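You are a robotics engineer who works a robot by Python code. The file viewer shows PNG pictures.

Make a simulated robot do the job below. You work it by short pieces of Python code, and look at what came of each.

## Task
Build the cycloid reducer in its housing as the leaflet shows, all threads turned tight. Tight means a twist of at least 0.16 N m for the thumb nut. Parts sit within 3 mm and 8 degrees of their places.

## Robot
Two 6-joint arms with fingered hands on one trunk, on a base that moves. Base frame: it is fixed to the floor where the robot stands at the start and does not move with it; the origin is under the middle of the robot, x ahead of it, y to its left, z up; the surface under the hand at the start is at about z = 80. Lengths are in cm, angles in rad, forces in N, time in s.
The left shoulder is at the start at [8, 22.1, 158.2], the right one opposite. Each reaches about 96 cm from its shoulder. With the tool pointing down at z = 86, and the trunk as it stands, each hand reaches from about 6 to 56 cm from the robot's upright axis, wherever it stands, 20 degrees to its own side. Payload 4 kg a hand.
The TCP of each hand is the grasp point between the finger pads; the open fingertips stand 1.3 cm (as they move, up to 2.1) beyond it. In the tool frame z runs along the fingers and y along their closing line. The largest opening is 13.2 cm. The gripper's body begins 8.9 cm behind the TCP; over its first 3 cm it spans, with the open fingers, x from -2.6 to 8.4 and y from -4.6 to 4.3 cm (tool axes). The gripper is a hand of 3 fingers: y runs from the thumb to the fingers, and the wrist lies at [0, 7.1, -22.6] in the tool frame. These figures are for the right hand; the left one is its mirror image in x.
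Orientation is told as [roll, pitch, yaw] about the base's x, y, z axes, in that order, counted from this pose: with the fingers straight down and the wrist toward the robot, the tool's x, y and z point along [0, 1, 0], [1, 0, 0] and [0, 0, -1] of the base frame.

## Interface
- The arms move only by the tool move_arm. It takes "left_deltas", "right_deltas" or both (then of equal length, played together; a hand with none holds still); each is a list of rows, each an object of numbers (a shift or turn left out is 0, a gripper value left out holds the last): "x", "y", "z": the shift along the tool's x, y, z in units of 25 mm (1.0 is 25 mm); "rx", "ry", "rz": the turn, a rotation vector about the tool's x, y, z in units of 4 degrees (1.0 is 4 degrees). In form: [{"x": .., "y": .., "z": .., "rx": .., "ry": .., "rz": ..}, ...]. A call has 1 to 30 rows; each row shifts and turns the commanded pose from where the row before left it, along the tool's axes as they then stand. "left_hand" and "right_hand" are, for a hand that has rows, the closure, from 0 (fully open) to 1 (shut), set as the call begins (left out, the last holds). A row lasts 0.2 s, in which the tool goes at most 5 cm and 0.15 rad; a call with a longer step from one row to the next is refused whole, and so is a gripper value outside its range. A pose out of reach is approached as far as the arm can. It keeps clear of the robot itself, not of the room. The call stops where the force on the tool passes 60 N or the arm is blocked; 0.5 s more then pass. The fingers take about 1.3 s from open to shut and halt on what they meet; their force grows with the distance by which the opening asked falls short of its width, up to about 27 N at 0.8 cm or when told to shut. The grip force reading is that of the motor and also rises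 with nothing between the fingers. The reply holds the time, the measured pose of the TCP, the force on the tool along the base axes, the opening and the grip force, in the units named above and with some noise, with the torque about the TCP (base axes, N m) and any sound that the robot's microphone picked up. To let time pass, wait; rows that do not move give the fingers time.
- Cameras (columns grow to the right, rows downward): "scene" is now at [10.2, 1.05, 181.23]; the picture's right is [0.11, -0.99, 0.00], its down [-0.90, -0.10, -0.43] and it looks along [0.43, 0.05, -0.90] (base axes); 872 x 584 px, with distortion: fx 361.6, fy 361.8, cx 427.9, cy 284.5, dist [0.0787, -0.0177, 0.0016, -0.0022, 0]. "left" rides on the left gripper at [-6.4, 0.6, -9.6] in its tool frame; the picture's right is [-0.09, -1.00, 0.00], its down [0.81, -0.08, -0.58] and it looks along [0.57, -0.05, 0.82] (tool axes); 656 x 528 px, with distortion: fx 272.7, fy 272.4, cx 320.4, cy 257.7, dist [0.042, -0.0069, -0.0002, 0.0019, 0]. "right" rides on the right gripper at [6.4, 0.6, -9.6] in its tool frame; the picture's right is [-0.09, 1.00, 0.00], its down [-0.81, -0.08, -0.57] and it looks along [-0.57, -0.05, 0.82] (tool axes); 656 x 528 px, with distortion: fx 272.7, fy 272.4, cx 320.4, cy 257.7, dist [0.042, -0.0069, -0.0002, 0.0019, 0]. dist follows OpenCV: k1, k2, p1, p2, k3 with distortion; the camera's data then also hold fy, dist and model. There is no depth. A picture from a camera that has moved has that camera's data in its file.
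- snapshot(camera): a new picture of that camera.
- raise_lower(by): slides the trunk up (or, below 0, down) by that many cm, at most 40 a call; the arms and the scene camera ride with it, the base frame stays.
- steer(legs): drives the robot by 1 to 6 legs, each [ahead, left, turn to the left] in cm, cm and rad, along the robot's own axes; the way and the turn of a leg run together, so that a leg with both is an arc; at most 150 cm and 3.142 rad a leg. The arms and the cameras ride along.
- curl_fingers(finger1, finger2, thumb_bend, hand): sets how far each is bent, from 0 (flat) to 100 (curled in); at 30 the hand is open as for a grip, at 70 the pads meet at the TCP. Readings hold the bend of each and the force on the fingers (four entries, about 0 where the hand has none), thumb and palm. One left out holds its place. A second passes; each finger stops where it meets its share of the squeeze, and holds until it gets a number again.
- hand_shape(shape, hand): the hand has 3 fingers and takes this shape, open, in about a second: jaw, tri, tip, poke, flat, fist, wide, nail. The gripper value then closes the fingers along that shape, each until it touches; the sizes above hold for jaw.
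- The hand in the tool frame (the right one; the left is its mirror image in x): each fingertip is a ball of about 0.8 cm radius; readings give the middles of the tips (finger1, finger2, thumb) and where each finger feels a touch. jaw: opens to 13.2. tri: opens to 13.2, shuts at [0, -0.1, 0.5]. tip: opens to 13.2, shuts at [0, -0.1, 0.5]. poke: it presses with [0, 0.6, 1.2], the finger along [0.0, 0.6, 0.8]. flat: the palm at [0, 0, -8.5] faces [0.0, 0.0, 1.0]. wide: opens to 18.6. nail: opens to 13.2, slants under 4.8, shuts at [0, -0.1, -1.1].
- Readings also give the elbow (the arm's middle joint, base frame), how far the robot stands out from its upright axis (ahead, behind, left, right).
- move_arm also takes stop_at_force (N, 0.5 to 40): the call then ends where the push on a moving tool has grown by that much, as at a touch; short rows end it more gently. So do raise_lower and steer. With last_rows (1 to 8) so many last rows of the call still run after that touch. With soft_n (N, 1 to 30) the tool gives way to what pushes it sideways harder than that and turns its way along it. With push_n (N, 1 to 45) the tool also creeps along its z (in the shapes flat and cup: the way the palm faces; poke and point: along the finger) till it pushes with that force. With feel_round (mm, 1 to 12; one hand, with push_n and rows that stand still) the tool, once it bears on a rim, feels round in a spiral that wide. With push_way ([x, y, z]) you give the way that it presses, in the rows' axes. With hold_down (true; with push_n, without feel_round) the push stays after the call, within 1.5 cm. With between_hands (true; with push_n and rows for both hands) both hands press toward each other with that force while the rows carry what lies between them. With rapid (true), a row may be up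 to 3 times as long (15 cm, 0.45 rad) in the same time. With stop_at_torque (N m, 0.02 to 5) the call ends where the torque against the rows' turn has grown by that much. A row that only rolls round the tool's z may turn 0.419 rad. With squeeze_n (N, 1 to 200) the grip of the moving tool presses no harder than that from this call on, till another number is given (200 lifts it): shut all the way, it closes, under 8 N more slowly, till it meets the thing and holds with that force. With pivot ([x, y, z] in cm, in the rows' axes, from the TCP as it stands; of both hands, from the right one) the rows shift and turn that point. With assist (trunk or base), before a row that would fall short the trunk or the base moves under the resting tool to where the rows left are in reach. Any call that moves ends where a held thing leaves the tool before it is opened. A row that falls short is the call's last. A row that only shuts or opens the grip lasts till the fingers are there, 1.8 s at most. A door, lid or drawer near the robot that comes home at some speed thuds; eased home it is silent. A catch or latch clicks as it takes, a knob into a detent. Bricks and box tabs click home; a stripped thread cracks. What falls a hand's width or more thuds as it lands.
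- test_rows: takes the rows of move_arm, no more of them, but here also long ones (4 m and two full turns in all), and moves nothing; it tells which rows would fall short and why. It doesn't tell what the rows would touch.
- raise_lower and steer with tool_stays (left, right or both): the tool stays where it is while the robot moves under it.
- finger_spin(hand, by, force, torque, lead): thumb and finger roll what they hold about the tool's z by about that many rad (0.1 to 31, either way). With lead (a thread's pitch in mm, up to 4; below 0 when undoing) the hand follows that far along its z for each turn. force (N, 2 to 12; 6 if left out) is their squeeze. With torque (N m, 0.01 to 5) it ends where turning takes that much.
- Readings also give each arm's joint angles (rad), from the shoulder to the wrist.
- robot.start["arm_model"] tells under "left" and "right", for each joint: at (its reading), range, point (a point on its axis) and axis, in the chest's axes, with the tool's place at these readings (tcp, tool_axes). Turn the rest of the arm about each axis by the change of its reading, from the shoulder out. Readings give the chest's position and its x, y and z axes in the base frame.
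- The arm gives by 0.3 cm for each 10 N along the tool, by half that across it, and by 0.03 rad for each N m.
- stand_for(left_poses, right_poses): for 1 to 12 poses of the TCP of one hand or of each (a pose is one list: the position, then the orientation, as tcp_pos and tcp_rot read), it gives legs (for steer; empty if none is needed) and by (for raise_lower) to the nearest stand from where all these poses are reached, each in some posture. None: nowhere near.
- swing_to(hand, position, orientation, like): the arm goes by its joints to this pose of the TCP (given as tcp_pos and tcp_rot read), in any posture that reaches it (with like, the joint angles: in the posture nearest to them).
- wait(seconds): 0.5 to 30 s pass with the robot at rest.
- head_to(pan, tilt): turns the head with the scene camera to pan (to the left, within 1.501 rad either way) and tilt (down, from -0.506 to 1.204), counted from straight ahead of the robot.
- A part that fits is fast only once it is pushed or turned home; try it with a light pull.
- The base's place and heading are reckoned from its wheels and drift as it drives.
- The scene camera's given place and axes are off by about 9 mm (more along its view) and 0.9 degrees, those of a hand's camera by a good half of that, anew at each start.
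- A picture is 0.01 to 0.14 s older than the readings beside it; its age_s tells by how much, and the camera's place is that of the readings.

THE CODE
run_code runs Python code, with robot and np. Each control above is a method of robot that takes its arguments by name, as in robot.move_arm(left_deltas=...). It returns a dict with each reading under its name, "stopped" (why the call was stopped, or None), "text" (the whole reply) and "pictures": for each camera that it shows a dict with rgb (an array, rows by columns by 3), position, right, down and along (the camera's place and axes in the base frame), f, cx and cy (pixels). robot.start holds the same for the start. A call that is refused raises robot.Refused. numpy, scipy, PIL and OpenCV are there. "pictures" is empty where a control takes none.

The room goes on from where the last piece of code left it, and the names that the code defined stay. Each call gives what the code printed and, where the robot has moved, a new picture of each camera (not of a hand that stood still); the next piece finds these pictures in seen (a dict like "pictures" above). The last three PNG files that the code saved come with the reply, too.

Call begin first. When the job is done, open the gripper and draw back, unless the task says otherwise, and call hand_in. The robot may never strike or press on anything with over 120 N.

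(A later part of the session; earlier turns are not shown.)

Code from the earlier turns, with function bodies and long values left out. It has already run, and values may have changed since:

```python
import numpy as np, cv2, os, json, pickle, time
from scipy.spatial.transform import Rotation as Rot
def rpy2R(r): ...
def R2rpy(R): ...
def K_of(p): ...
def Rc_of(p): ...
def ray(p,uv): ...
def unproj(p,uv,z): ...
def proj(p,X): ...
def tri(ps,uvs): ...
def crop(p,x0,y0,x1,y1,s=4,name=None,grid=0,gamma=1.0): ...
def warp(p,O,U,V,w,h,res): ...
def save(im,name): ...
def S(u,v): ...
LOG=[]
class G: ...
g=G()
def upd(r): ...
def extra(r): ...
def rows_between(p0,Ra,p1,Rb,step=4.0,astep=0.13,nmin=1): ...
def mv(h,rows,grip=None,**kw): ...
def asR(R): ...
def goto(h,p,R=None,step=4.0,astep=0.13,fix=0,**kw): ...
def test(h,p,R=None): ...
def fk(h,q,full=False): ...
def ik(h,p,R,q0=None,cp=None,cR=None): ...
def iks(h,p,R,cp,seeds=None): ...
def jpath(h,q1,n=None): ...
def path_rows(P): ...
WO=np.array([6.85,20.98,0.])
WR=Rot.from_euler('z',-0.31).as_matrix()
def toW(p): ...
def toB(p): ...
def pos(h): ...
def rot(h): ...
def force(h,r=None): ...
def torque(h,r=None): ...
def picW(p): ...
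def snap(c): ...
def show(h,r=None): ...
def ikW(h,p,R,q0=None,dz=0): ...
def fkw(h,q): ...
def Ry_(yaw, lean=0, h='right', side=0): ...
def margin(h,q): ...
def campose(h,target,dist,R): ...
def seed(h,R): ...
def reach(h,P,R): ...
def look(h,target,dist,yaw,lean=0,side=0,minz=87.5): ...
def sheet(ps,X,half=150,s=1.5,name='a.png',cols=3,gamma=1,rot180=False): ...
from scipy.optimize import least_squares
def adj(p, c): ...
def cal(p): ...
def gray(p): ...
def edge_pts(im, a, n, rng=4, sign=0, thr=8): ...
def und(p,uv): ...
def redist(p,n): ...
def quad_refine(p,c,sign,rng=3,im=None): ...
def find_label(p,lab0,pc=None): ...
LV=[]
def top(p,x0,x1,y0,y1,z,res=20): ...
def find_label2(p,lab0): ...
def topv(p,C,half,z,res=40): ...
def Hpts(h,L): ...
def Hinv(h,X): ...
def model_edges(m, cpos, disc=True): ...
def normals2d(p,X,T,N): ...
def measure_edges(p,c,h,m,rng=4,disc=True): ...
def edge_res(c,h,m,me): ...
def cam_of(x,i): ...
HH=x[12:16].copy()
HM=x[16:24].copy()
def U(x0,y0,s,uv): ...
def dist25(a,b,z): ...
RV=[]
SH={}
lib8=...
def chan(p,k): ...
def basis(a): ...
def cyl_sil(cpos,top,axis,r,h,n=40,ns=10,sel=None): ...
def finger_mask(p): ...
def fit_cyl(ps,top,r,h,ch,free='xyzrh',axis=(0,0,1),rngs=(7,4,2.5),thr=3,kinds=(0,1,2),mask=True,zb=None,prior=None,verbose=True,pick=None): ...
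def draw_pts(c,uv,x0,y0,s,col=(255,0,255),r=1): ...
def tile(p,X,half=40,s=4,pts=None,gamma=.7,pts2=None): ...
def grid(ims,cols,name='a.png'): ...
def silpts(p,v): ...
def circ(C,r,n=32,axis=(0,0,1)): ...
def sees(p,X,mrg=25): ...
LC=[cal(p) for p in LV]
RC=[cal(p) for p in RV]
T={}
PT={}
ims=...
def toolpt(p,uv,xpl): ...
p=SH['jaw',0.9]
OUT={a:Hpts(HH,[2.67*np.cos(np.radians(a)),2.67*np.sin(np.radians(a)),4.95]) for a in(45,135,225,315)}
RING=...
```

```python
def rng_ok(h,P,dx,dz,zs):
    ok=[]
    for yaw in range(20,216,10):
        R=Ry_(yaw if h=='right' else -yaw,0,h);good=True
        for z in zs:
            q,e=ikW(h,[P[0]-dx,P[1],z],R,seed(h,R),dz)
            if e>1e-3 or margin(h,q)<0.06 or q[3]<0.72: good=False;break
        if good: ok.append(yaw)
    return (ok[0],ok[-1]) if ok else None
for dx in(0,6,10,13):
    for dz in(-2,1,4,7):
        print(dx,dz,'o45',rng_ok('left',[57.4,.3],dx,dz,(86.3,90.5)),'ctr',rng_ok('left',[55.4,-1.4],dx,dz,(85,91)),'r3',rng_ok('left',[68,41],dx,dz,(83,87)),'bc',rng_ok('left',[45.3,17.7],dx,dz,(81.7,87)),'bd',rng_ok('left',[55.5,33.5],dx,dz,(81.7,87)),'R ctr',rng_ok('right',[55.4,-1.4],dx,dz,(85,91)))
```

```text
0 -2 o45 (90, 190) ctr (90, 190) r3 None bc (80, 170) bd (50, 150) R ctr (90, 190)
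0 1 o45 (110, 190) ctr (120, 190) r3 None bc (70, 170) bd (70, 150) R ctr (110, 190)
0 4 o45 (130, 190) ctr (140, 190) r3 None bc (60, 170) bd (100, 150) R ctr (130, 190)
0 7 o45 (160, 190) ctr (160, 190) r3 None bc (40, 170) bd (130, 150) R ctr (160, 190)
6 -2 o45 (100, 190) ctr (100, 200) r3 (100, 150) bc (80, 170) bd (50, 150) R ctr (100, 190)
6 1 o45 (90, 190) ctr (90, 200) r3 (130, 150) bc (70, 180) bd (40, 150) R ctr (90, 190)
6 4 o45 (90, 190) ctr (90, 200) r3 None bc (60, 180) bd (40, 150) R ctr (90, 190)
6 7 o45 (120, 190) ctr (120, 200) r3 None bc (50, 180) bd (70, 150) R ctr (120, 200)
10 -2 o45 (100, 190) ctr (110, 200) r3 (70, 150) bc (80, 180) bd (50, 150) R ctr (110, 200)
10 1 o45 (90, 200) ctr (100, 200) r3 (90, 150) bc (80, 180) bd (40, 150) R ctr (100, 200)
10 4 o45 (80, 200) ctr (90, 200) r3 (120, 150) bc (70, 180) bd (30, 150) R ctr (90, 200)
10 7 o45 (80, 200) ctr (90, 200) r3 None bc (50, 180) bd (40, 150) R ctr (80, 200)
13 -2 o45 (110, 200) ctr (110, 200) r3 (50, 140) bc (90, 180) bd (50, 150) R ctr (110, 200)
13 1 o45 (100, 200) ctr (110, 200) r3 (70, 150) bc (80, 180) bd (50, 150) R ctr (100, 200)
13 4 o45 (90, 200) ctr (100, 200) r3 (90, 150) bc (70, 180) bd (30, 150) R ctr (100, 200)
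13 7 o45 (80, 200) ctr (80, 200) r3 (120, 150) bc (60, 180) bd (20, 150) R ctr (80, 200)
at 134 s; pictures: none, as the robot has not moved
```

```python
ps=snap('scene')
print('feet',unproj(ps,[[337,420],[322,420],[514,423],[531,423]],4))
for z in(20,30): print('base',z,unproj(ps,[[358,520],[500,520],[428,461]],z))
print('edge',unproj(ps,[[340,383],[520,385]],80.3))
crop(ps,260,340,600,584,4,'a.png',gamma=.7)
print(g.st['stands out'])
crop(RV[0],420,0,656,330,3,'b.png',gamma=.7)
```

```text
feet [[ 39.384  39.369   4.   ]
 [ 39.513  45.915   4.   ]
 [ 37.661 -38.622   4.   ]
 [ 37.716 -46.061   4.   ]]
base 20 [[  4.093  23.863  20.   ]
 [  3.77  -25.894  20.   ]
 [ 21.809  -0.685  20.   ]]
base 30 [[  4.513  22.285  30.   ]
 [  4.212 -24.25   30.   ]
 [ 21.083  -0.674  30.   ]]
edge [[ 35.363  21.929  80.3  ]
 [ 34.606 -24.29   80.3  ]]
[53.2, 29.0, 45.8, 42.6]
at 134 s; pictures: a.png, b.png
```

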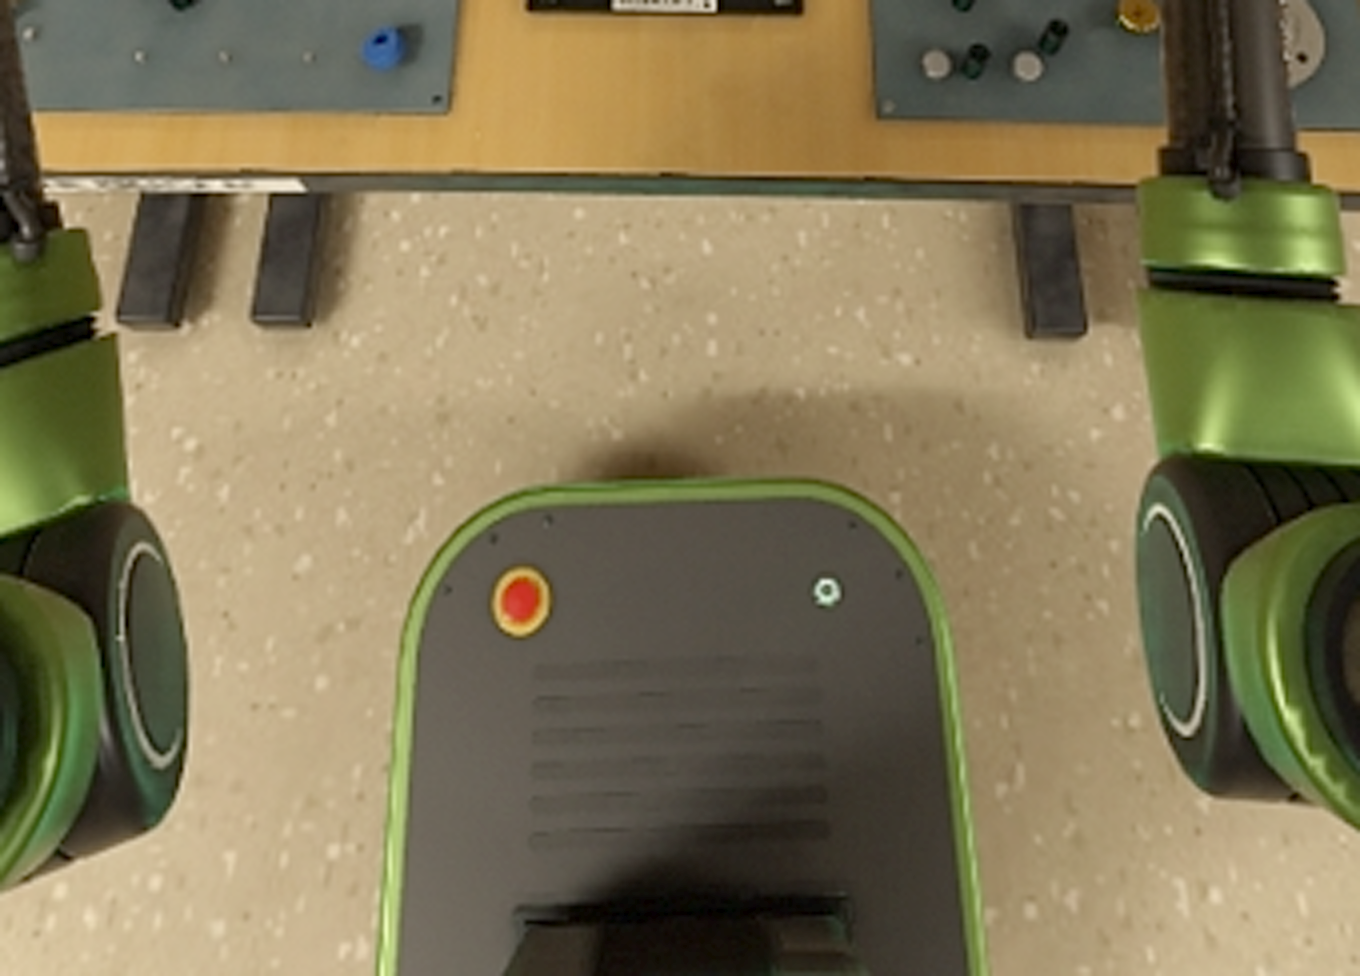

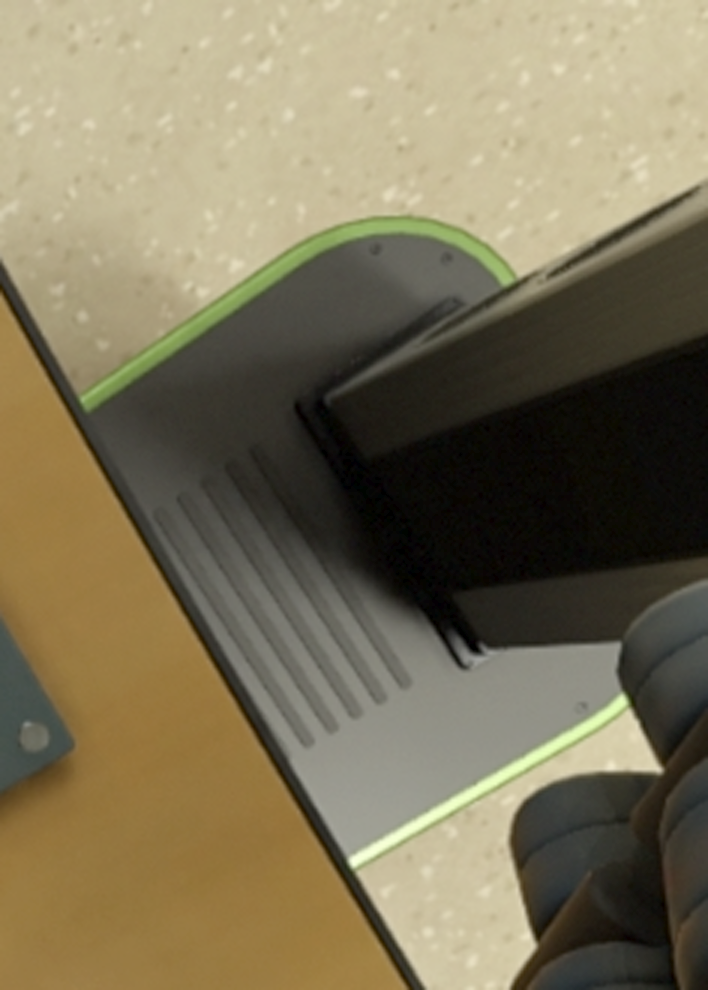

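```python
lib9=r'''
def locate(p,h0=None,rngs=(8,4,2.5),disc=True,verbose=True):
    # refines the camera of one picture against the housing's plate; gives the camera and where the housing seems to be
    c0=cal(p);d=np.zeros(6);h=HH if h0 is None else h0
    sig=np.array([.3,.3,.3,.01,.01,.01])
    for rng in rngs:
        me=measure_edges(p,adj(c0,d),h,HM,rng,disc)
        s=least_squares(lambda d:np.r_[edge_res(adj(c0,d),h,HM,me)/.5,d/sig],d,loss='soft_l1',x_scale=sig);d=s.x
    c=adj(c0,d);r=edge_res(c,h,HM,me)
    Rd=Rc_of(c0)@Rc_of(c).T
    f=lambda X:(np.array(X)-c['position'])@Rd.T+c0['position']   # true place -> place as this arm's readings have it
    fi=lambda X:(np.array(X)-c0['position'])@Rd+c['position']
    c['toarm']=f;c['fromarm']=fi;c['nedge']=len(r);c['rms']=float(np.sqrt(np.mean(r**2)))
    X=h[:3]+[0,0,5]
    if verbose: print('view',p['id'],p['cam'],'n',len(r),'rms %.2f'%c['rms'],'shift at pins',f(X)-X,'turn',np.degrees(Rot.from_matrix(Rd).as_rotvec()))
    return c
'''
open('lib9.py','w').write(lib9); exec(lib9)
upd(robot.hand_shape(shape='jaw',hand='left'));upd(robot.hand_shape(shape='jaw',hand='right'))
r=upd(robot.raise_lower(by=3));r=upd(robot.steer(legs=[[10,0,0]]));print(r['robot x, y, heading'],r['chest position'],toW(r['chest position']),extra(r))
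NV=[]
goto('left',[52,18,95],Ry_(-130,0,'left'))
for yaw,lean,d in[(-100,0,22),(-140,0,22),(-175,0,22),(-150,-25,22)]:
    p=look('left',HH[:3]+[0,0,2],d,yaw,lean)
    if p: NV.append(locate(p,rngs=(12,6,3,2.5)))
goto('left',[50,26,95],Ry_(-130,0,'left'))
goto('right',[52,-18,95],Ry_(130,0))
for yaw,lean,d in[(100,0,22),(140,0,22),(175,0,22),(150,-25,22)]:
    p=look('right',HH[:3]+[0,0,2],d,yaw,lean)
    if p: NV.append(locate(p,rngs=(12,6,3,2.5)))
goto('right',[50,-28,95],Ry_(120,0))
```

```text
[16.25, 17.34, -0.31] [16.39, 17.45, 154.0] [ 10.162  -0.451 154.   ] []
view 50 left n 148 rms 0.17 shift at pins [ 0.138 -0.034 -0.084] turn [ 0.117 -0.019  0.01 ]
view 51 left n 156 rms 0.32 shift at pins [ 0.14  -0.059  0.068] turn [0.196 0.311 0.052]
view 52 left n 151 rms 0.30 shift at pins [-0.004 -0.017 -0.013] turn [-0.152  0.385 -0.049]
view 53 left n 181 rms 0.28 shift at pins [0.175 0.004 0.   ] turn [-0.08  -0.048 -0.102]
view 54 right n 145 rms 0.19 shift at pins [ 0.06  -0.02   0.077] turn [-0.257  0.018  0.011]
view 55 right n 145 rms 0.30 shift at pins [ 0.143 -0.214  0.235] turn [-0.165  0.48  -0.174]
view 56 right n 147 rms 0.35 shift at pins [ 0.364 -0.159  0.073] turn [ 0.133  0.394 -0.004]
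view 57 right n 176 rms 0.20 shift at pins [ 0.201 -0.093 -0.021] turn [-0.016  0.     0.043]
at 165 s; pictures: scene, right, left
```

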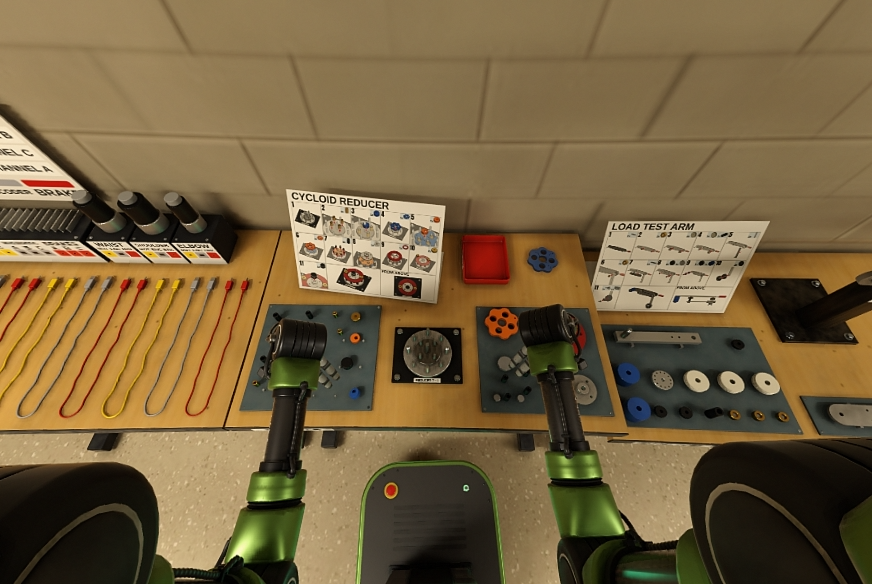

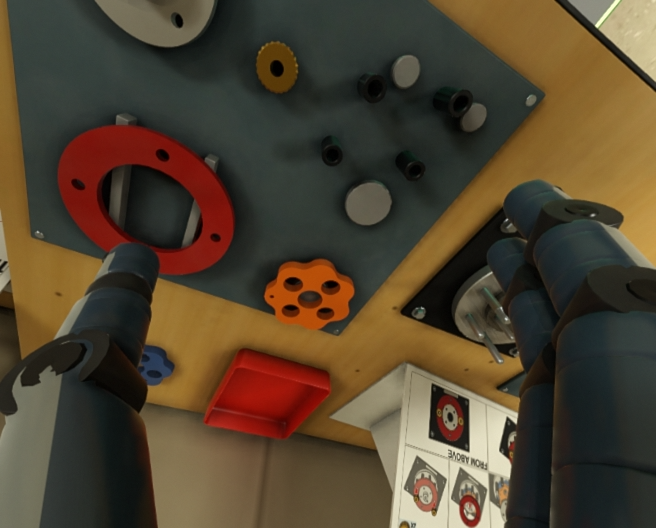

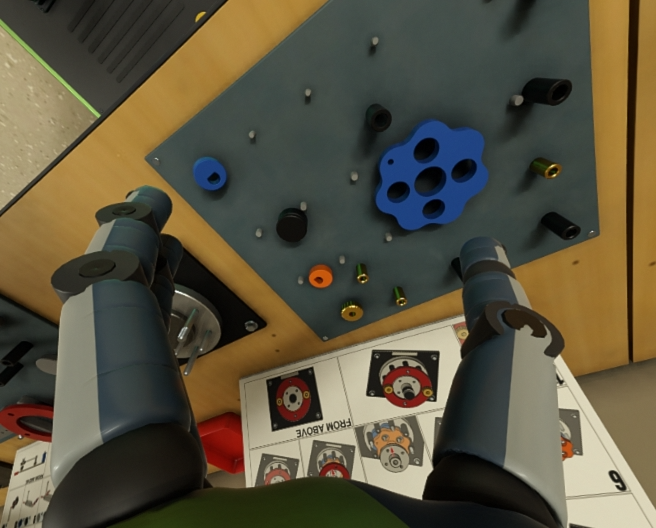

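```python
WO=WO+WR@np.array([0.15,-0.07,0])
PEG=[]
for a,b in zip([(395,88),(348,152),(303,212),(337,328),(381,272),(426,215),(500,274),(455,329),(412,383)],[(935,18),(889,88),(843,152),(884,277),(928,217),(973,157),(1052,220),(1007,278),(964,335)]):
    X,e=tri([LC[0],LC[1]],[a,(b[0]-656,b[1])]);PEG.append(X);print(X,e)
for a,b in(((338,173),(1053,105)),((378,261),(1019,231))):
    X,e=tri([LC[6],LC[5]],[a,(b[0]-656,b[1])]);PEG.append(X);print(X,e)
lib10=r'''
ZM=80.58
OBS={}
def hand_spheres(w,shape='jaw'):
    yt=w/2+.8;S=[]
    k=np.clip((w-1.2)/12,0,1)
    for x in(-1.2,1.2):
        pts=np.array([[x,yt,.5],[x,yt+1.55-1.2*k,-1.5-.5*k],[x,yt+2.65-3.3*k,-4.4],[x,3.3,-9]]);rr=[.8,.95,1.15,1.3]
        for i in range(3):
            for s in np.linspace(0,1,8): S.append(np.r_[pts[i]*(1-s)+pts[i+1]*s,rr[i]*(1-s)+rr[i+1]*s])
    pts=np.array([[0,-yt-.1,.4],[0,-yt-.95+.5*k,-1.45],[0,-yt-2.55+3*k,-4.2],[0,-3.3,-9]]);rr=[.87,.9,1.25,1.4]
    for i in range(3):
        for s in np.linspace(0,1,8): S.append(np.r_[pts[i]*(1-s)+pts[i+1]*s,rr[i]*(1-s)+rr[i+1]*s])
    return np.array(S)
def clear(P,R,ws,skip=()):
    best=(9,None)
    for w in np.atleast_1d(ws):
        S=hand_spheres(w);C=np.array(P)+S[:,:3]@R.T
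        for k,(x,y,zt,r) in OBS.items():
            if k in skip: continue
            dr=np.maximum(np.hypot(C[:,0]-x,C[:,1]-y)-r,0);dz=np.maximum(C[:,2]-zt,0)
            d=(np.hypot(dr,dz)-S[:,3]).min()
            if d<best[0]: best=(round(float(d),2),k)
    return best
def wgrip(w): return float(np.clip(1-w/13.2,0,1))
def yoff(r,rf=.8,rt=.87):
    # where the middle of a round thing of radius r lies along the tool's y, and the opening then
    a=np.sqrt((r+rf)**2-1.44);b=r+rt;yt=(a+b-.1)/2
    return yt-a,2*(yt-.8)
'''
open('lib10.py','w').write(lib10); exec(lib10)
for i,X in enumerate(PEG): OBS['peg%d'%i]=(X[0],X[1],X[2]+.05,.27)
for k in T:
    X=T[k][0];OBS[k]=(X[0],X[1],{'s':82.65,'r':83.42,'o':81.7,'b':82.1,'k':82.3,'n':82.15}[k[0]],{'s':.55,'r':.73,'o':1.28,'b':1.28,'k':1.48,'n':1.3}[k[0]])
OBS['bd']=(55.9,33.3,81.7,4.6)
for a,X in OUT.items(): OBS['o%d'%a]=(*X,.31)
for a,X in RING.items(): OBS['p%d'%a]=(*X,.39)
OBS['shaft']=(*Hpts(HH,[0,0,7.16]),.5)
print(yoff(.55),yoff(.72))
for k in('s1','s2','s3','s4'):
    X=T[k][0];print(k,[(y,round(reach('left',[X[0],X[1],82.5],Ry_(y,0,'left')),2),clear([X[0],X[1],82.5]-Ry_(y,0,'left')[:,1]*.34,Ry_(y,0,'left'),[.5,1.5,2.6],[k])) for y in(-60,-75,-90,-105,-120,-135,-150,-165)])
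for a,X in OUT.items():
    print(a,[(y,clear(X+[0,0,0.5]-Ry_(y,0,'left')[:,1]*.34,Ry_(y,0,'left'),[.5,1.5,2],['o%d'%a])) for y in range(-90,-201,-15)])
```

```text
[45.801 33.369 81.189] [array([ 0.5, -0.9]), array([-0.3,  1.1])]
[45.548 27.97  81.042] [array([ 0.3, -0.7]), array([-0.2,  0.8])]
[45.26  22.517 81.158] [array([ 0.4, -0.7]), array([-0.3,  0.8])]
[52.378 16.639 81.358] [array([ 0.2, -0.6]), array([-0.3,  0.6])]
[52.633 22.12  81.492] [array([ 0.4, -0.8]), array([-0.4,  0.8])]
[52.93  27.463 81.436] [array([ 0.4, -0.6]), array([-0.3,  0.7])]
[60.25  27.082 81.389] [array([ 0.6, -0.8]), array([-0.5,  0.9])]
[59.981 21.687 81.43 ] [array([ 0.3, -0.6]), array([-0.3,  0.6])]
[59.776 16.263 81.411] [array([ 0.1, -0.3]), array([-0.1,  0.3])]
[47.611 41.111 81.738] [array([ 0.2, -0.5]), array([-0.7,  0.4])]
[54.821 40.664 81.792] [array([ 1.1, -1.5]), array([-2.1,  0.6])]
(np.float64(0.35076707807867535), np.float64(0.3384658438426493)) (np.float64(0.2785238484123759), np.float64(0.8229523031752479))
s1 [(-60, 0.36, (0.62, 'oc')), (-75, 0.46, (0.38, 'oc')), (-90, 0.59, (0.25, 'peg7')), (-105, 0.74, (-0.05, 'peg7')), (-120, 0.9, (-0.23, 'peg7')), (-135, 1.03, (-0.06, 'peg7')), (-150, 0.7, (0.37, 'oc')), (-165, 0.29, (0.18, 'peg7'))]
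s2 [(-60, -1, (1.4, 'n1')), (-75, 0.42, (1.21, 'n1')), (-90, 0.63, (1.32, 'n1')), (-105, 0.77, (1.48, 'n1')), (-120, 0.88, (1.22, 'n1')), (-135, 0.96, (1.27, 'n1')), (-150, 0.68, (1.6, 'n1')), (-165, 0.24, (1.77, 's1'))]
s3 [(-60, 0.58, (2.44, 'bd')), (-75, 0.71, (2.05, 'bd')), (-90, 0.85, (1.81, 'bd')), (-105, 1.01, (1.78, 'bd')), (-120, 0.88, (1.96, 'bd')), (-135, 0.51, (1.86, 'bd')), (-150, 0.05, (1.57, 'r2')), (-165, -1, (1.29, 'r2'))]
s4 [(-60, 0.55, (0.09, 'peg9')), (-75, 0.72, (-0.22, 'peg9')), (-90, 0.89, (-0.56, 'peg9')), (-105, 0.97, (-0.4, 'peg9')), (-120, 0.64, (0.09, 'peg9')), (-135, 0.2, (0.07, 'peg9')), (-150, -1, (-0.42, 'peg9')), (-165, -1, (-0.55, 'peg9'))]
45 [(-90, (-0.63, 'shaft')), (-105, (-0.95, 'shaft')), (-120, (-0.95, 'shaft')), (-135, (-0.38, 'shaft')), (-150, (-0.8, 'shaft')), (-165, (-0.95, 'shaft')), (-180, (-0.84, 'shaft')), (-195, (-0.33, 'shaft'))]
135 [(-90, (-0.84, 'shaft')), (-105, (-0.33, 'shaft')), (-120, (-0.01, 'p90')), (-135, (0.14, 'p90')), (-150, (0.44, 'p135')), (-165, (0.29, 'p135')), (-180, (0.14, 'p135')), (-195, (0.05, 'shaft'))]
225 [(-90, (0.11, 'p270')), (-105, (0.05, 'shaft')), (-120, (-0.6, 'shaft')), (-135, (-0.9, 'shaft')), (-150, (-0.83, 'shaft')), (-165, (-0.21, 'shaft')), (-180, (0.12, 'p225')), (-195, (0.23, 'p225'))]
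315 [(-90, (0.12, 'p315')), (-105, (0.2, 'p270')), (-120, (0.39, 'p315')), (-135, (0.34, 'p270')), (-150, (0.11, 'p270')), (-165, (-0.18, 'shaft')), (-180, (-0.63, 'shaft')), (-195, (-0.95, 'shaft'))]
at 165 s; pictures: none, as the robot has not moved
```

```python
lib11=r'''
def settle(t=0.5): return upd(robot.wait(seconds=t))
def view(h,t=0.5):
    if t: settle(t)
    return cal(snap(h))
def setw(h,w,**kw): return mv(h,[{}],wgrip(w),**kw)
def fine(h,P,R,tol=0.035,n=3,step=1.0):
    for i in range(n):
        goto(h,P,R,step=step);settle()
        if np.linalg.norm(pos(h)-P)<tol and np.linalg.norm(Rot.from_matrix(rot(h).T@R).as_rotvec())<0.005: break
    return pos(h)-P
def travel(h,P,R,zs=None):
    P=np.array(P,float);p0=pos(h);zs=max(p0[2],P[2]) if zs is None else zs
    if zs>p0[2]+.3: goto(h,[p0[0],p0[1],zs],rot(h),step=2)
    Q=np.array([P[0],P[1],zs]);t=robot.test_rows(**{h+'_deltas':rows_between(pos(h),rot(h),Q,R,4,.13)[:30]})['text']
    if not t.startswith('every row'): raise Exception(t)
    goto(h,Q,R,step=3.5,astep=.12)
    if zs>P[2]+.05: goto(h,P,R,step=1.5)
'''
open('lib11.py','w').write(lib11); exec(lib11)
h='left';X=np.array([61.38,41.2,82.62]);R=Ry_(-95,0,h)
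setw(h,3.0)
travel(h,X+[0,0,3.5]-R[:,1]*.35,R,90);show(h)
p=view(h);show(h)
v=fit_cyl([p],X,.55,2.04,'brass','xy')
v2=fit_cyl([p],v[:3],.55,2.04,'brass','xyrh',zb=None)
grid([tile(p,X,40,8,silpts(p,v)),tile(p,X,40,8)],2)
```

```text
left t 170.1 pos [61.54 41.64 86.11] rpy [  0.    0.2 -95.2] F [ 0.7  0.1 -0.2] T [ 0.03  0.02 -0.01] w 3.02 gf 0.0 ff [0.1, 0.1, 0.0, 0.1, 0.0, 0.0] []
left t 170.6 pos [61.55 41.63 86.13] rpy [  0.1   0.2 -95.2] F [ 0.7 -0.2 -0.7] T [-0.01  0.01 -0.02] w 3.02 gf 0.1 ff [0.0, 0.0, 0.0, 0.0, 0.0, 0.1] []
top [61.376 41.202 82.62 ] r 0.550 h 2.04 zb 80.58 tilt [0. 0.] [(60, 0.31)]
top [61.361 41.203 82.62 ] r 0.569 h 1.95 zb 80.67 tilt [0. 0.] [(60, 0.2)]
at 171 s; pictures: scene, left, a.png
```

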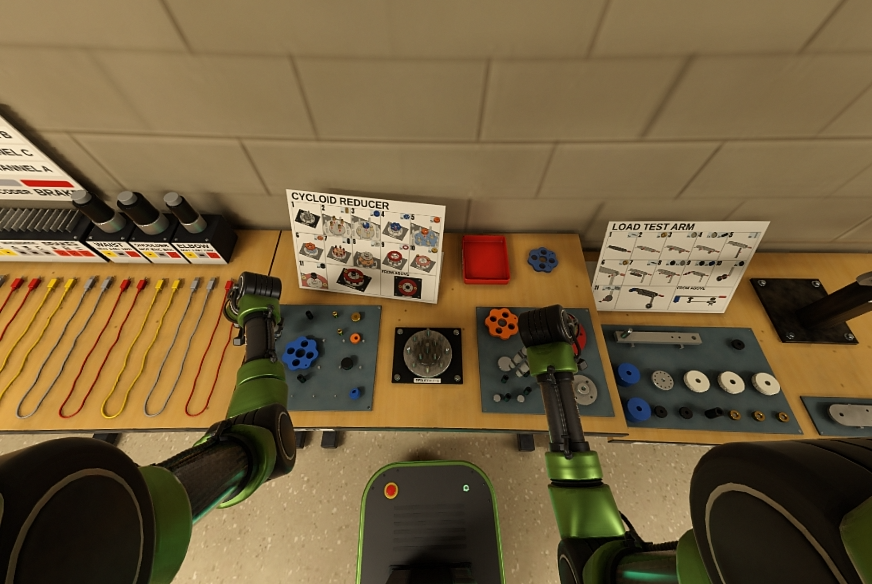

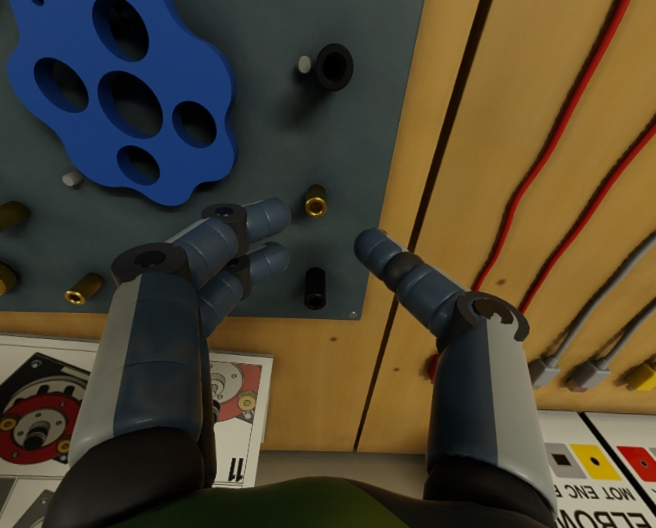

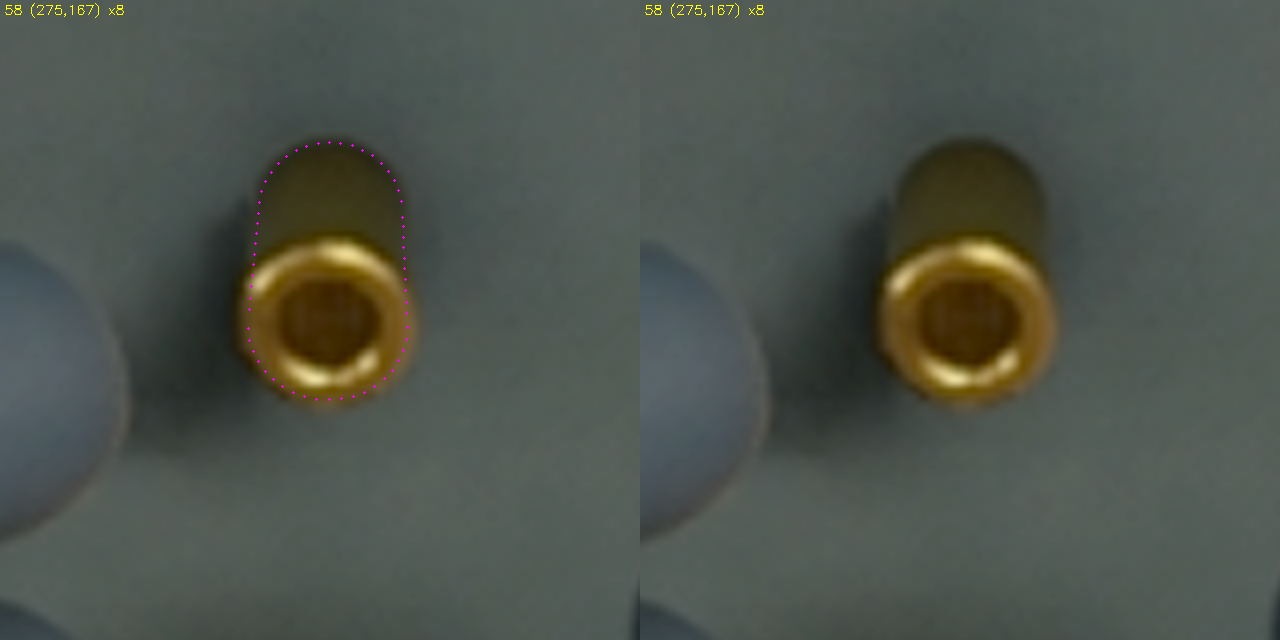

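```python
X=v[:3].copy();P=np.array([X[0],X[1],82.5])-R[:,1]*.34
print(fine(h,P,R));show(h)
p=view(h,0)
v=fit_cyl([p],X,.57,2.02,'brass','xy');print('in tool',p['R'].T@(v[:3]-p['tcp']),p['tips'])
grid([tile(p,X,60,6,silpts(p,v),pts2=[p['tcp']+p['R']@t for t in p['tips']])],1)
```

```text
[-0.15  -0.064 -0.08 ]
left t 174.7 pos [61.26 41.48 82.42] rpy [ -0.2   0.1 -94.9] F [-0.5 -0.2 -0.7] T [ 0.   -0.01  0.01] w 3.02 gf 0.2 ff [0.0, 0.0, 0.1, 0.0, 0.0, 0.0] []
top [61.242 41.248 82.62 ] r 0.570 h 2.02 zb 80.60 tilt [0. 0.] [(60, 0.19)]
in tool [ 0.005  0.228 -0.2  ] [[-1.2, 2.31, 0.54], [1.2, 2.29, 0.52], [-0.03, -2.4, 0.36]]
at 175 s; pictures: scene, left, a.png
```

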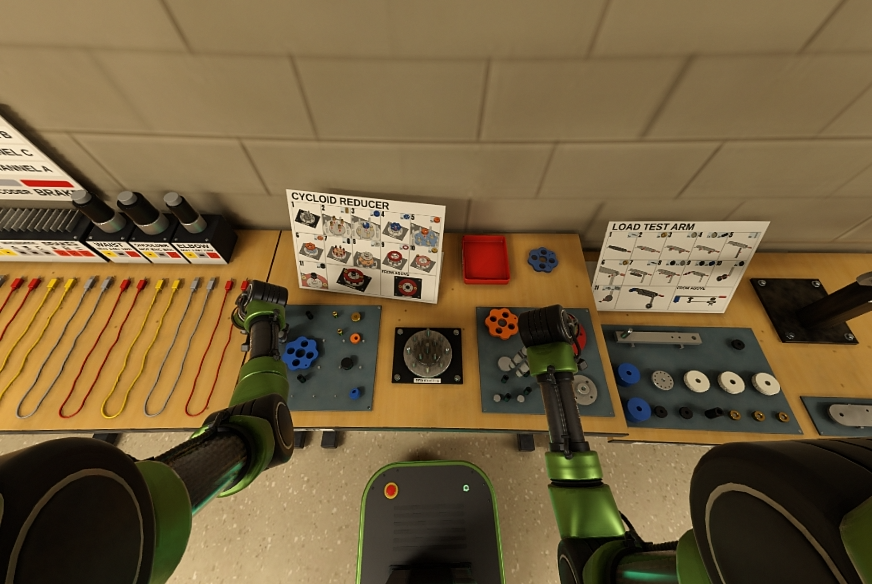

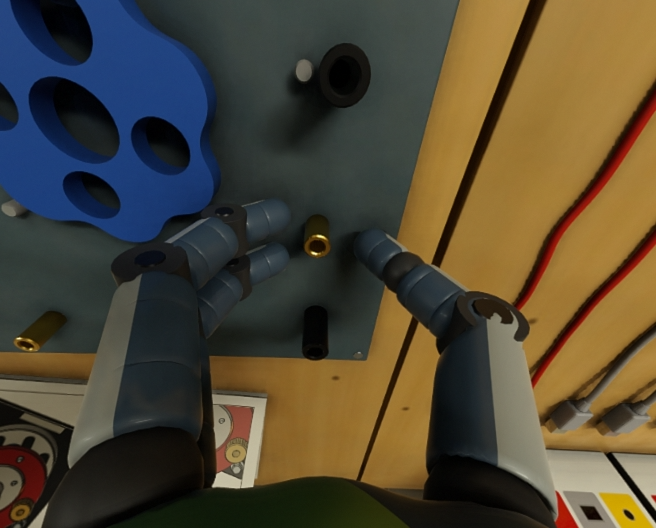

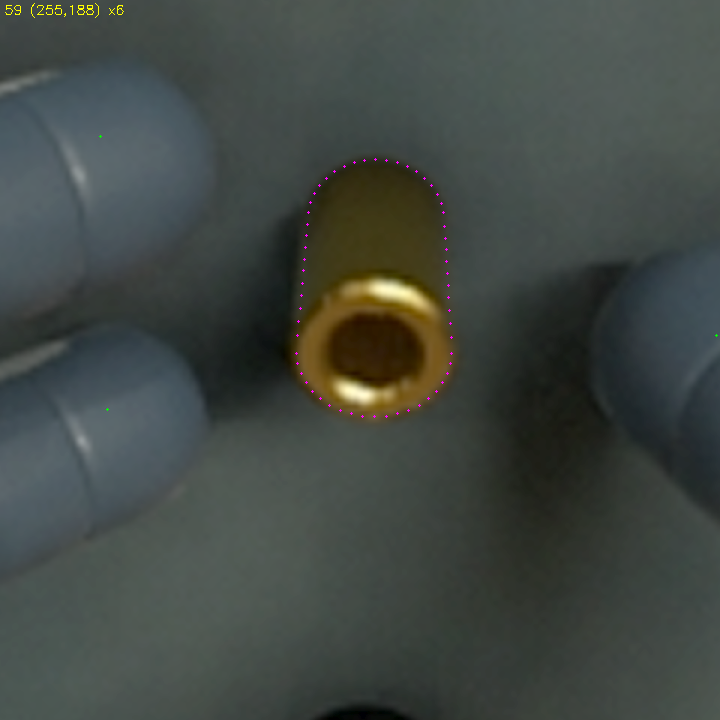

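```python
print(P)
for r in LOG[-7:]: show(h,r)
def intool(p,X): return p['R'].T@(np.array(X)-p['tcp'])
def meas():
    p=view(h);v=fit_cyl([p],X,.57,2.02,'brass','xy',verbose=False,rngs=(5,3,2));return intool(p,v[:3])[:2],p['tcp'],np.degrees(R2rpy(p['R']))
print(meas());print(meas())
for d in([0,-.1,0],[0,-.1,0],[0,.1,0],[.1,0,0],[.1,0,0],[-.1,0,0],[-.1,0,0],[0,0,0]):
    mv(h,[dict(x=d[0]/2.5,y=d[1]/2.5)]);print(d,meas())
```

```text
[61.405 41.54  82.5  ]
left t 170.6 pos [61.55 41.63 86.13] rpy [  0.1   0.2 -95.2] F [ 0.7 -0.2 -0.7] T [-0.01  0.01 -0.02] w 3.02 gf 0.1 ff [0.0, 0.0, 0.0, 0.0, 0.0, 0.1] []
left t 171.9 pos [61.28 41.49 82.49] rpy [ -0.2   0.2 -94.9] F [ 0.6 -0.4  0.5] T [0.02 0.02 0.  ] w 3.02 gf 0.1 ff [0.0, 0.1, 0.1, 0.0, 0.1, 0.0] []
left t 172.4 pos [61.27 41.49 82.47] rpy [ -0.2   0.1 -94.9] F [-0.1 -0.3  0.2] T [ 0.04  0.02 -0.01] w 3.02 gf 0.0 ff [0.1, 0.0, 0.1, 0.0, 0.0, 0.0] []
left t 173.2 pos [61.57 41.61 82.53] rpy [ -0.2   0.1 -94.9] F [ 0.  -1.5 -0.7] T [0.01 0.   0.01] w 3.02 gf 0.1 ff [0.0, 0.0, 0.0, 0.0, 0.0, 0.0] []
left t 173.7 pos [61.57 41.61 82.53] rpy [ -0.2   0.1 -94.9] F [1.4 0.8 0.2] T [0.01 0.03 0.02] w 3.02 gf 0.2 ff [0.0, 0.0, 0.0, 0.0, 0.0, 0.0] []
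left t 174.2 pos [61.25 41.47 82.43] rpy [ -0.3   0.1 -94.9] F [ 0.8 -0.8  0.5] T [0.02 0.03 0.02] w 3.02 gf 0.1 ff [0.0, 0.1, 0.1, 0.0, 0.0, 0.0] []
left t 174.7 pos [61.26 41.48 82.42] rpy [ -0.2   0.1 -94.9] F [-0.5 -0.2 -0.7] T [ 0.   -0.01  0.01] w 3.02 gf 0.2 ff [0.0, 0.0, 0.1, 0.0, 0.0, 0.0] []
(array([-0.001,  0.229]), array([61.265, 41.479, 82.43 ]), array([ -0.172,   0.057, -94.939]))
(array([-0.002,  0.231]), array([61.265, 41.479, 82.43 ]), array([ -0.172,   0.057, -94.939]))
[0, -0.1, 0] (array([-0.035,  0.368]), array([61.377, 41.557, 82.43 ]), array([ -0.172,   0.057, -94.939]))
[0, -0.1, 0] (array([-0.026,  0.397]), array([61.368, 41.585, 82.45 ]), array([ -0.172,   0.057, -94.939]))
[0, 0.1, 0] (array([0.164, 0.234]), array([61.252, 41.422, 82.49 ]), array([ -0.172,   0.057, -94.939]))
[0.1, 0, 0] (array([-0.206,  0.459]), array([61.532, 41.533, 82.39 ]), array([ -0.229,   0.115, -94.882]))
[0.1, 0, 0] (array([-0.192,  0.319]), array([61.582, 41.507, 82.5  ]), array([ -0.172,   0.172, -94.939]))
[-0.1, 0, 0] (array([-0.059,  0.268]), array([61.435, 41.408, 82.6  ]), array([ -0.172,   0.172, -94.939]))
[-0.1, 0, 0] (array([-0.123,  0.19 ]), array([61.411, 41.515, 82.46 ]), array([ -0.172,   0.172, -94.939]))
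[0, 0, 0] (array([-0.119,  0.191]), array([61.411, 41.515, 82.46 ]), array([ -0.172,   0.172, -94.939]))
at 184 s; pictures: scene
```

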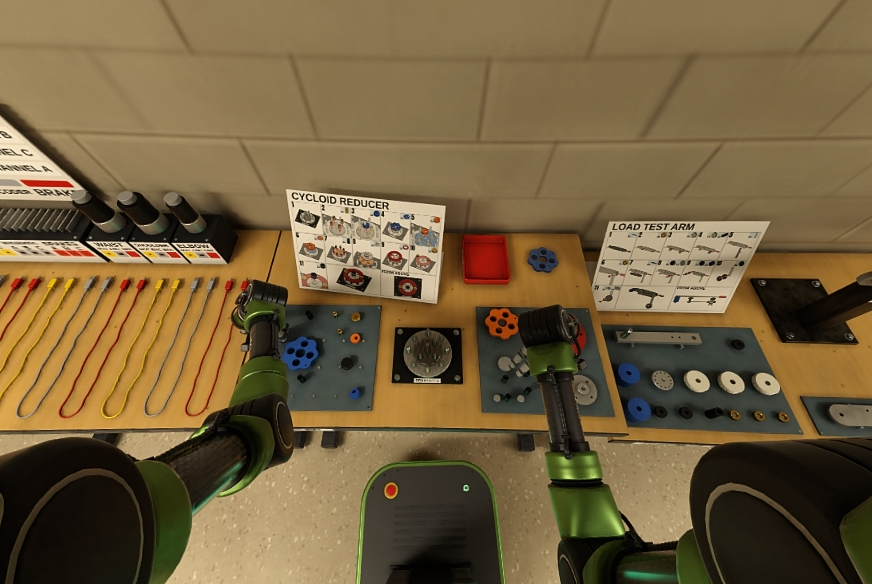

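```python
lib12=r'''
def intool(p,X): return p['R'].T@(np.array(X)-p['tcp'])
def nudge(h,d,**kw): return mv(h,[dict(x=float(d[0]/2.5),y=float(d[1]/2.5),z=float(d[2]/2.5) if len(d)>2 else 0.)],**kw)
def servo(h,errf,tol=0.06,n=10,verbose=True):
    # errf() gives the shift (tool axes) that would put things right; the steps go by the running mean, as each landing scatters
    k=0
    for i in range(n):
        e=np.array(errf())
        if verbose: print('   err',e)
        if np.all(np.abs(e)<=tol): return e
        if i==n-1: break
        k=0 if np.abs(e).max()>0.3 else k+1
        nudge(h,e/min(max(k+.3,1),3))
    print('servo ended at',e);return e
def lift(h,dz,step=0.8,**kw):
    n=int(np.ceil(abs(dz)/step));d=rot(h).T@[0,0,dz/n/2.5]
    return mv(h,[dict(x=float(d[0]),y=float(d[1]),z=float(d[2]))]*n,**kw)
'''
open('lib12.py','w').write(lib12); exec(lib12)
def ef():
    p=view(h);v=fit_cyl([p],X,.57,2.02,'brass','xy',verbose=False,rngs=(5,3,2));return intool(p,v[:3])[:2]-[0,yoff(.57)[0]]
servo(h,ef,.06)
r=setw(h,1.2);show(h)
r=mv(h,[{}],1.0,squeeze_n=4);show(h);print(r['text'])
pg=view(h)
r=lift(h,3);show(h);print(r['left_fingertips'])
p=view(h)
grid([tile(q,q['tcp']+q['R']@[0,.3,.5],50,7,pts2=[q['tcp']+q['R']@t for t in q['tips']]) for q in(pg,p)],2)
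```

```text
err [-0.138 -0.146]
   err [-0.001  0.085]
   err [0.125 0.174]
   err [ 0.01  -0.152]
   err [ 0.008 -0.148]
   err [-0.015  0.088]
   err [-0.009  0.082]
   err [ 0.162 -0.123]
   err [ 0.009 -0.167]
   err [ 0.039 -0.139]
servo ended at [ 0.039 -0.139]
STOPPED: stopped in row 1 (left hand): the held thing left the tool; the commanded pose is now the measured one
left t 194.4 pos [61.29 41.67 82.54] rpy [ -0.3   0.1 -94.8] F [0.4 0.1 0. ] T [ 0.01  0.03 -0.02] w 1.26 gf 0.0 ff [0.1, 0.0, 0.1, 0.1, 0.0, 0.1] ['stopped in row 1 (left hand): the held thing left the tool; the commanded pose is now the measured one']
left t 195.6 pos [61.28 41.67 82.53] rpy [ -0.3   0.1 -94.8] F [ 0.   0.2 -0.1] T [ 0.    0.03 -0.01] w 0.07 gf 2.4 ff [2.3, 1.9, 0.0, 0.0, 3.7, 0.0] []
t: 195.6
left_tcp_pos: [78.04, 41.86, 82.53]
left_tcp_rot: [-0.005, 0.002, -1.965]
left_ft_force: [0.1, 0.2, -0.1]
left_mean force: [0.29, -0.1, 0.15]
left_wrist_torque: [0.01, 0.03, -0.01]
left_gripper_width: 0.07
left_grip_force: 2.4
left_shape: jaw
left_bend: [70.0, 69.0, 70.0]
left_finger forces: [2.3, 1.9, 0.0, 0.0, 3.7, 0.0]
left_fingertips: [[-1.13, 0.93, 0.53], [1.22, 0.9, 0.46], [-0.07, -0.77, 0.35]]
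left_touch: [[-0.51, 0.58, 0.48], [0.62, 0.7, 0.45], [-0.07, -0.1, 0.41]]
left_joint angles: [0.3, 0.244, 0.0, 1.038, -0.733, -1.108, -1.67]
left_elbow: [43.34, 35.47, 118.52]
right_tcp_pos: [46.14, -20.9, 94.86]
right_tcp_rot: [0.001, -0.004, 1.783]
right_ft_force: [0.0, 0.0, -0.2]
right_mean force: [0.0, 0.2, 0.02]
right_wrist_torque: [0.0, 0.0, 0.01]
right_gripper_width: 13.13
right_grip_force: 0.0
right_shape: jaw
right_bend: [29.0, 29.0, 28.0]
right_finger forces: [0.0, 0.0, 0.1, 0.1, 0.0, 0.0]
right_fingertips: [[1.19, 7.46, 0.4], [-1.22, 7.52, 0.49], [0.01, -7.45, 0.42]]
right_joint angles: [-0.031, -0.262, 0.0, 1.965, -0.613, -1.367, -2.042]
right_elbow: [11.22, -4.5, 116.68]
left joints allow a turn about the tool's z of: [0.873, -1.222]
trunk travel left (down, up): [-79.3, 4.7]
robot x, y, heading: [16.26, 17.34, -0.31]
stands out: [55.1, 29.0, 47.9, 35.1]
chest position: [16.62, 17.29, 154.0]
chest axes: [[0.9508, -0.3098, -0.0018], [0.3098, 0.9508, -0.0004], [0.0018, -0.0002, 1.0]]
head pan, tilt: [0.0, 1.051]
left t 197.3 pos [61.24 41.67 85.47] rpy [ -0.2   0.2 -94.9] F [ 0.5 -0.5  0.4] T [-0.01  0.01  0.02] w 0.01 gf 4.7 ff [2.6, 2.0, 0.0, 0.0, 3.9, 0.1] []
[[-1.16, 0.89, 0.59], [1.19, 1.05, 0.51], [-0.07, -0.77, 0.35]]
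at 198 s; pictures: scene, left, a.png
```

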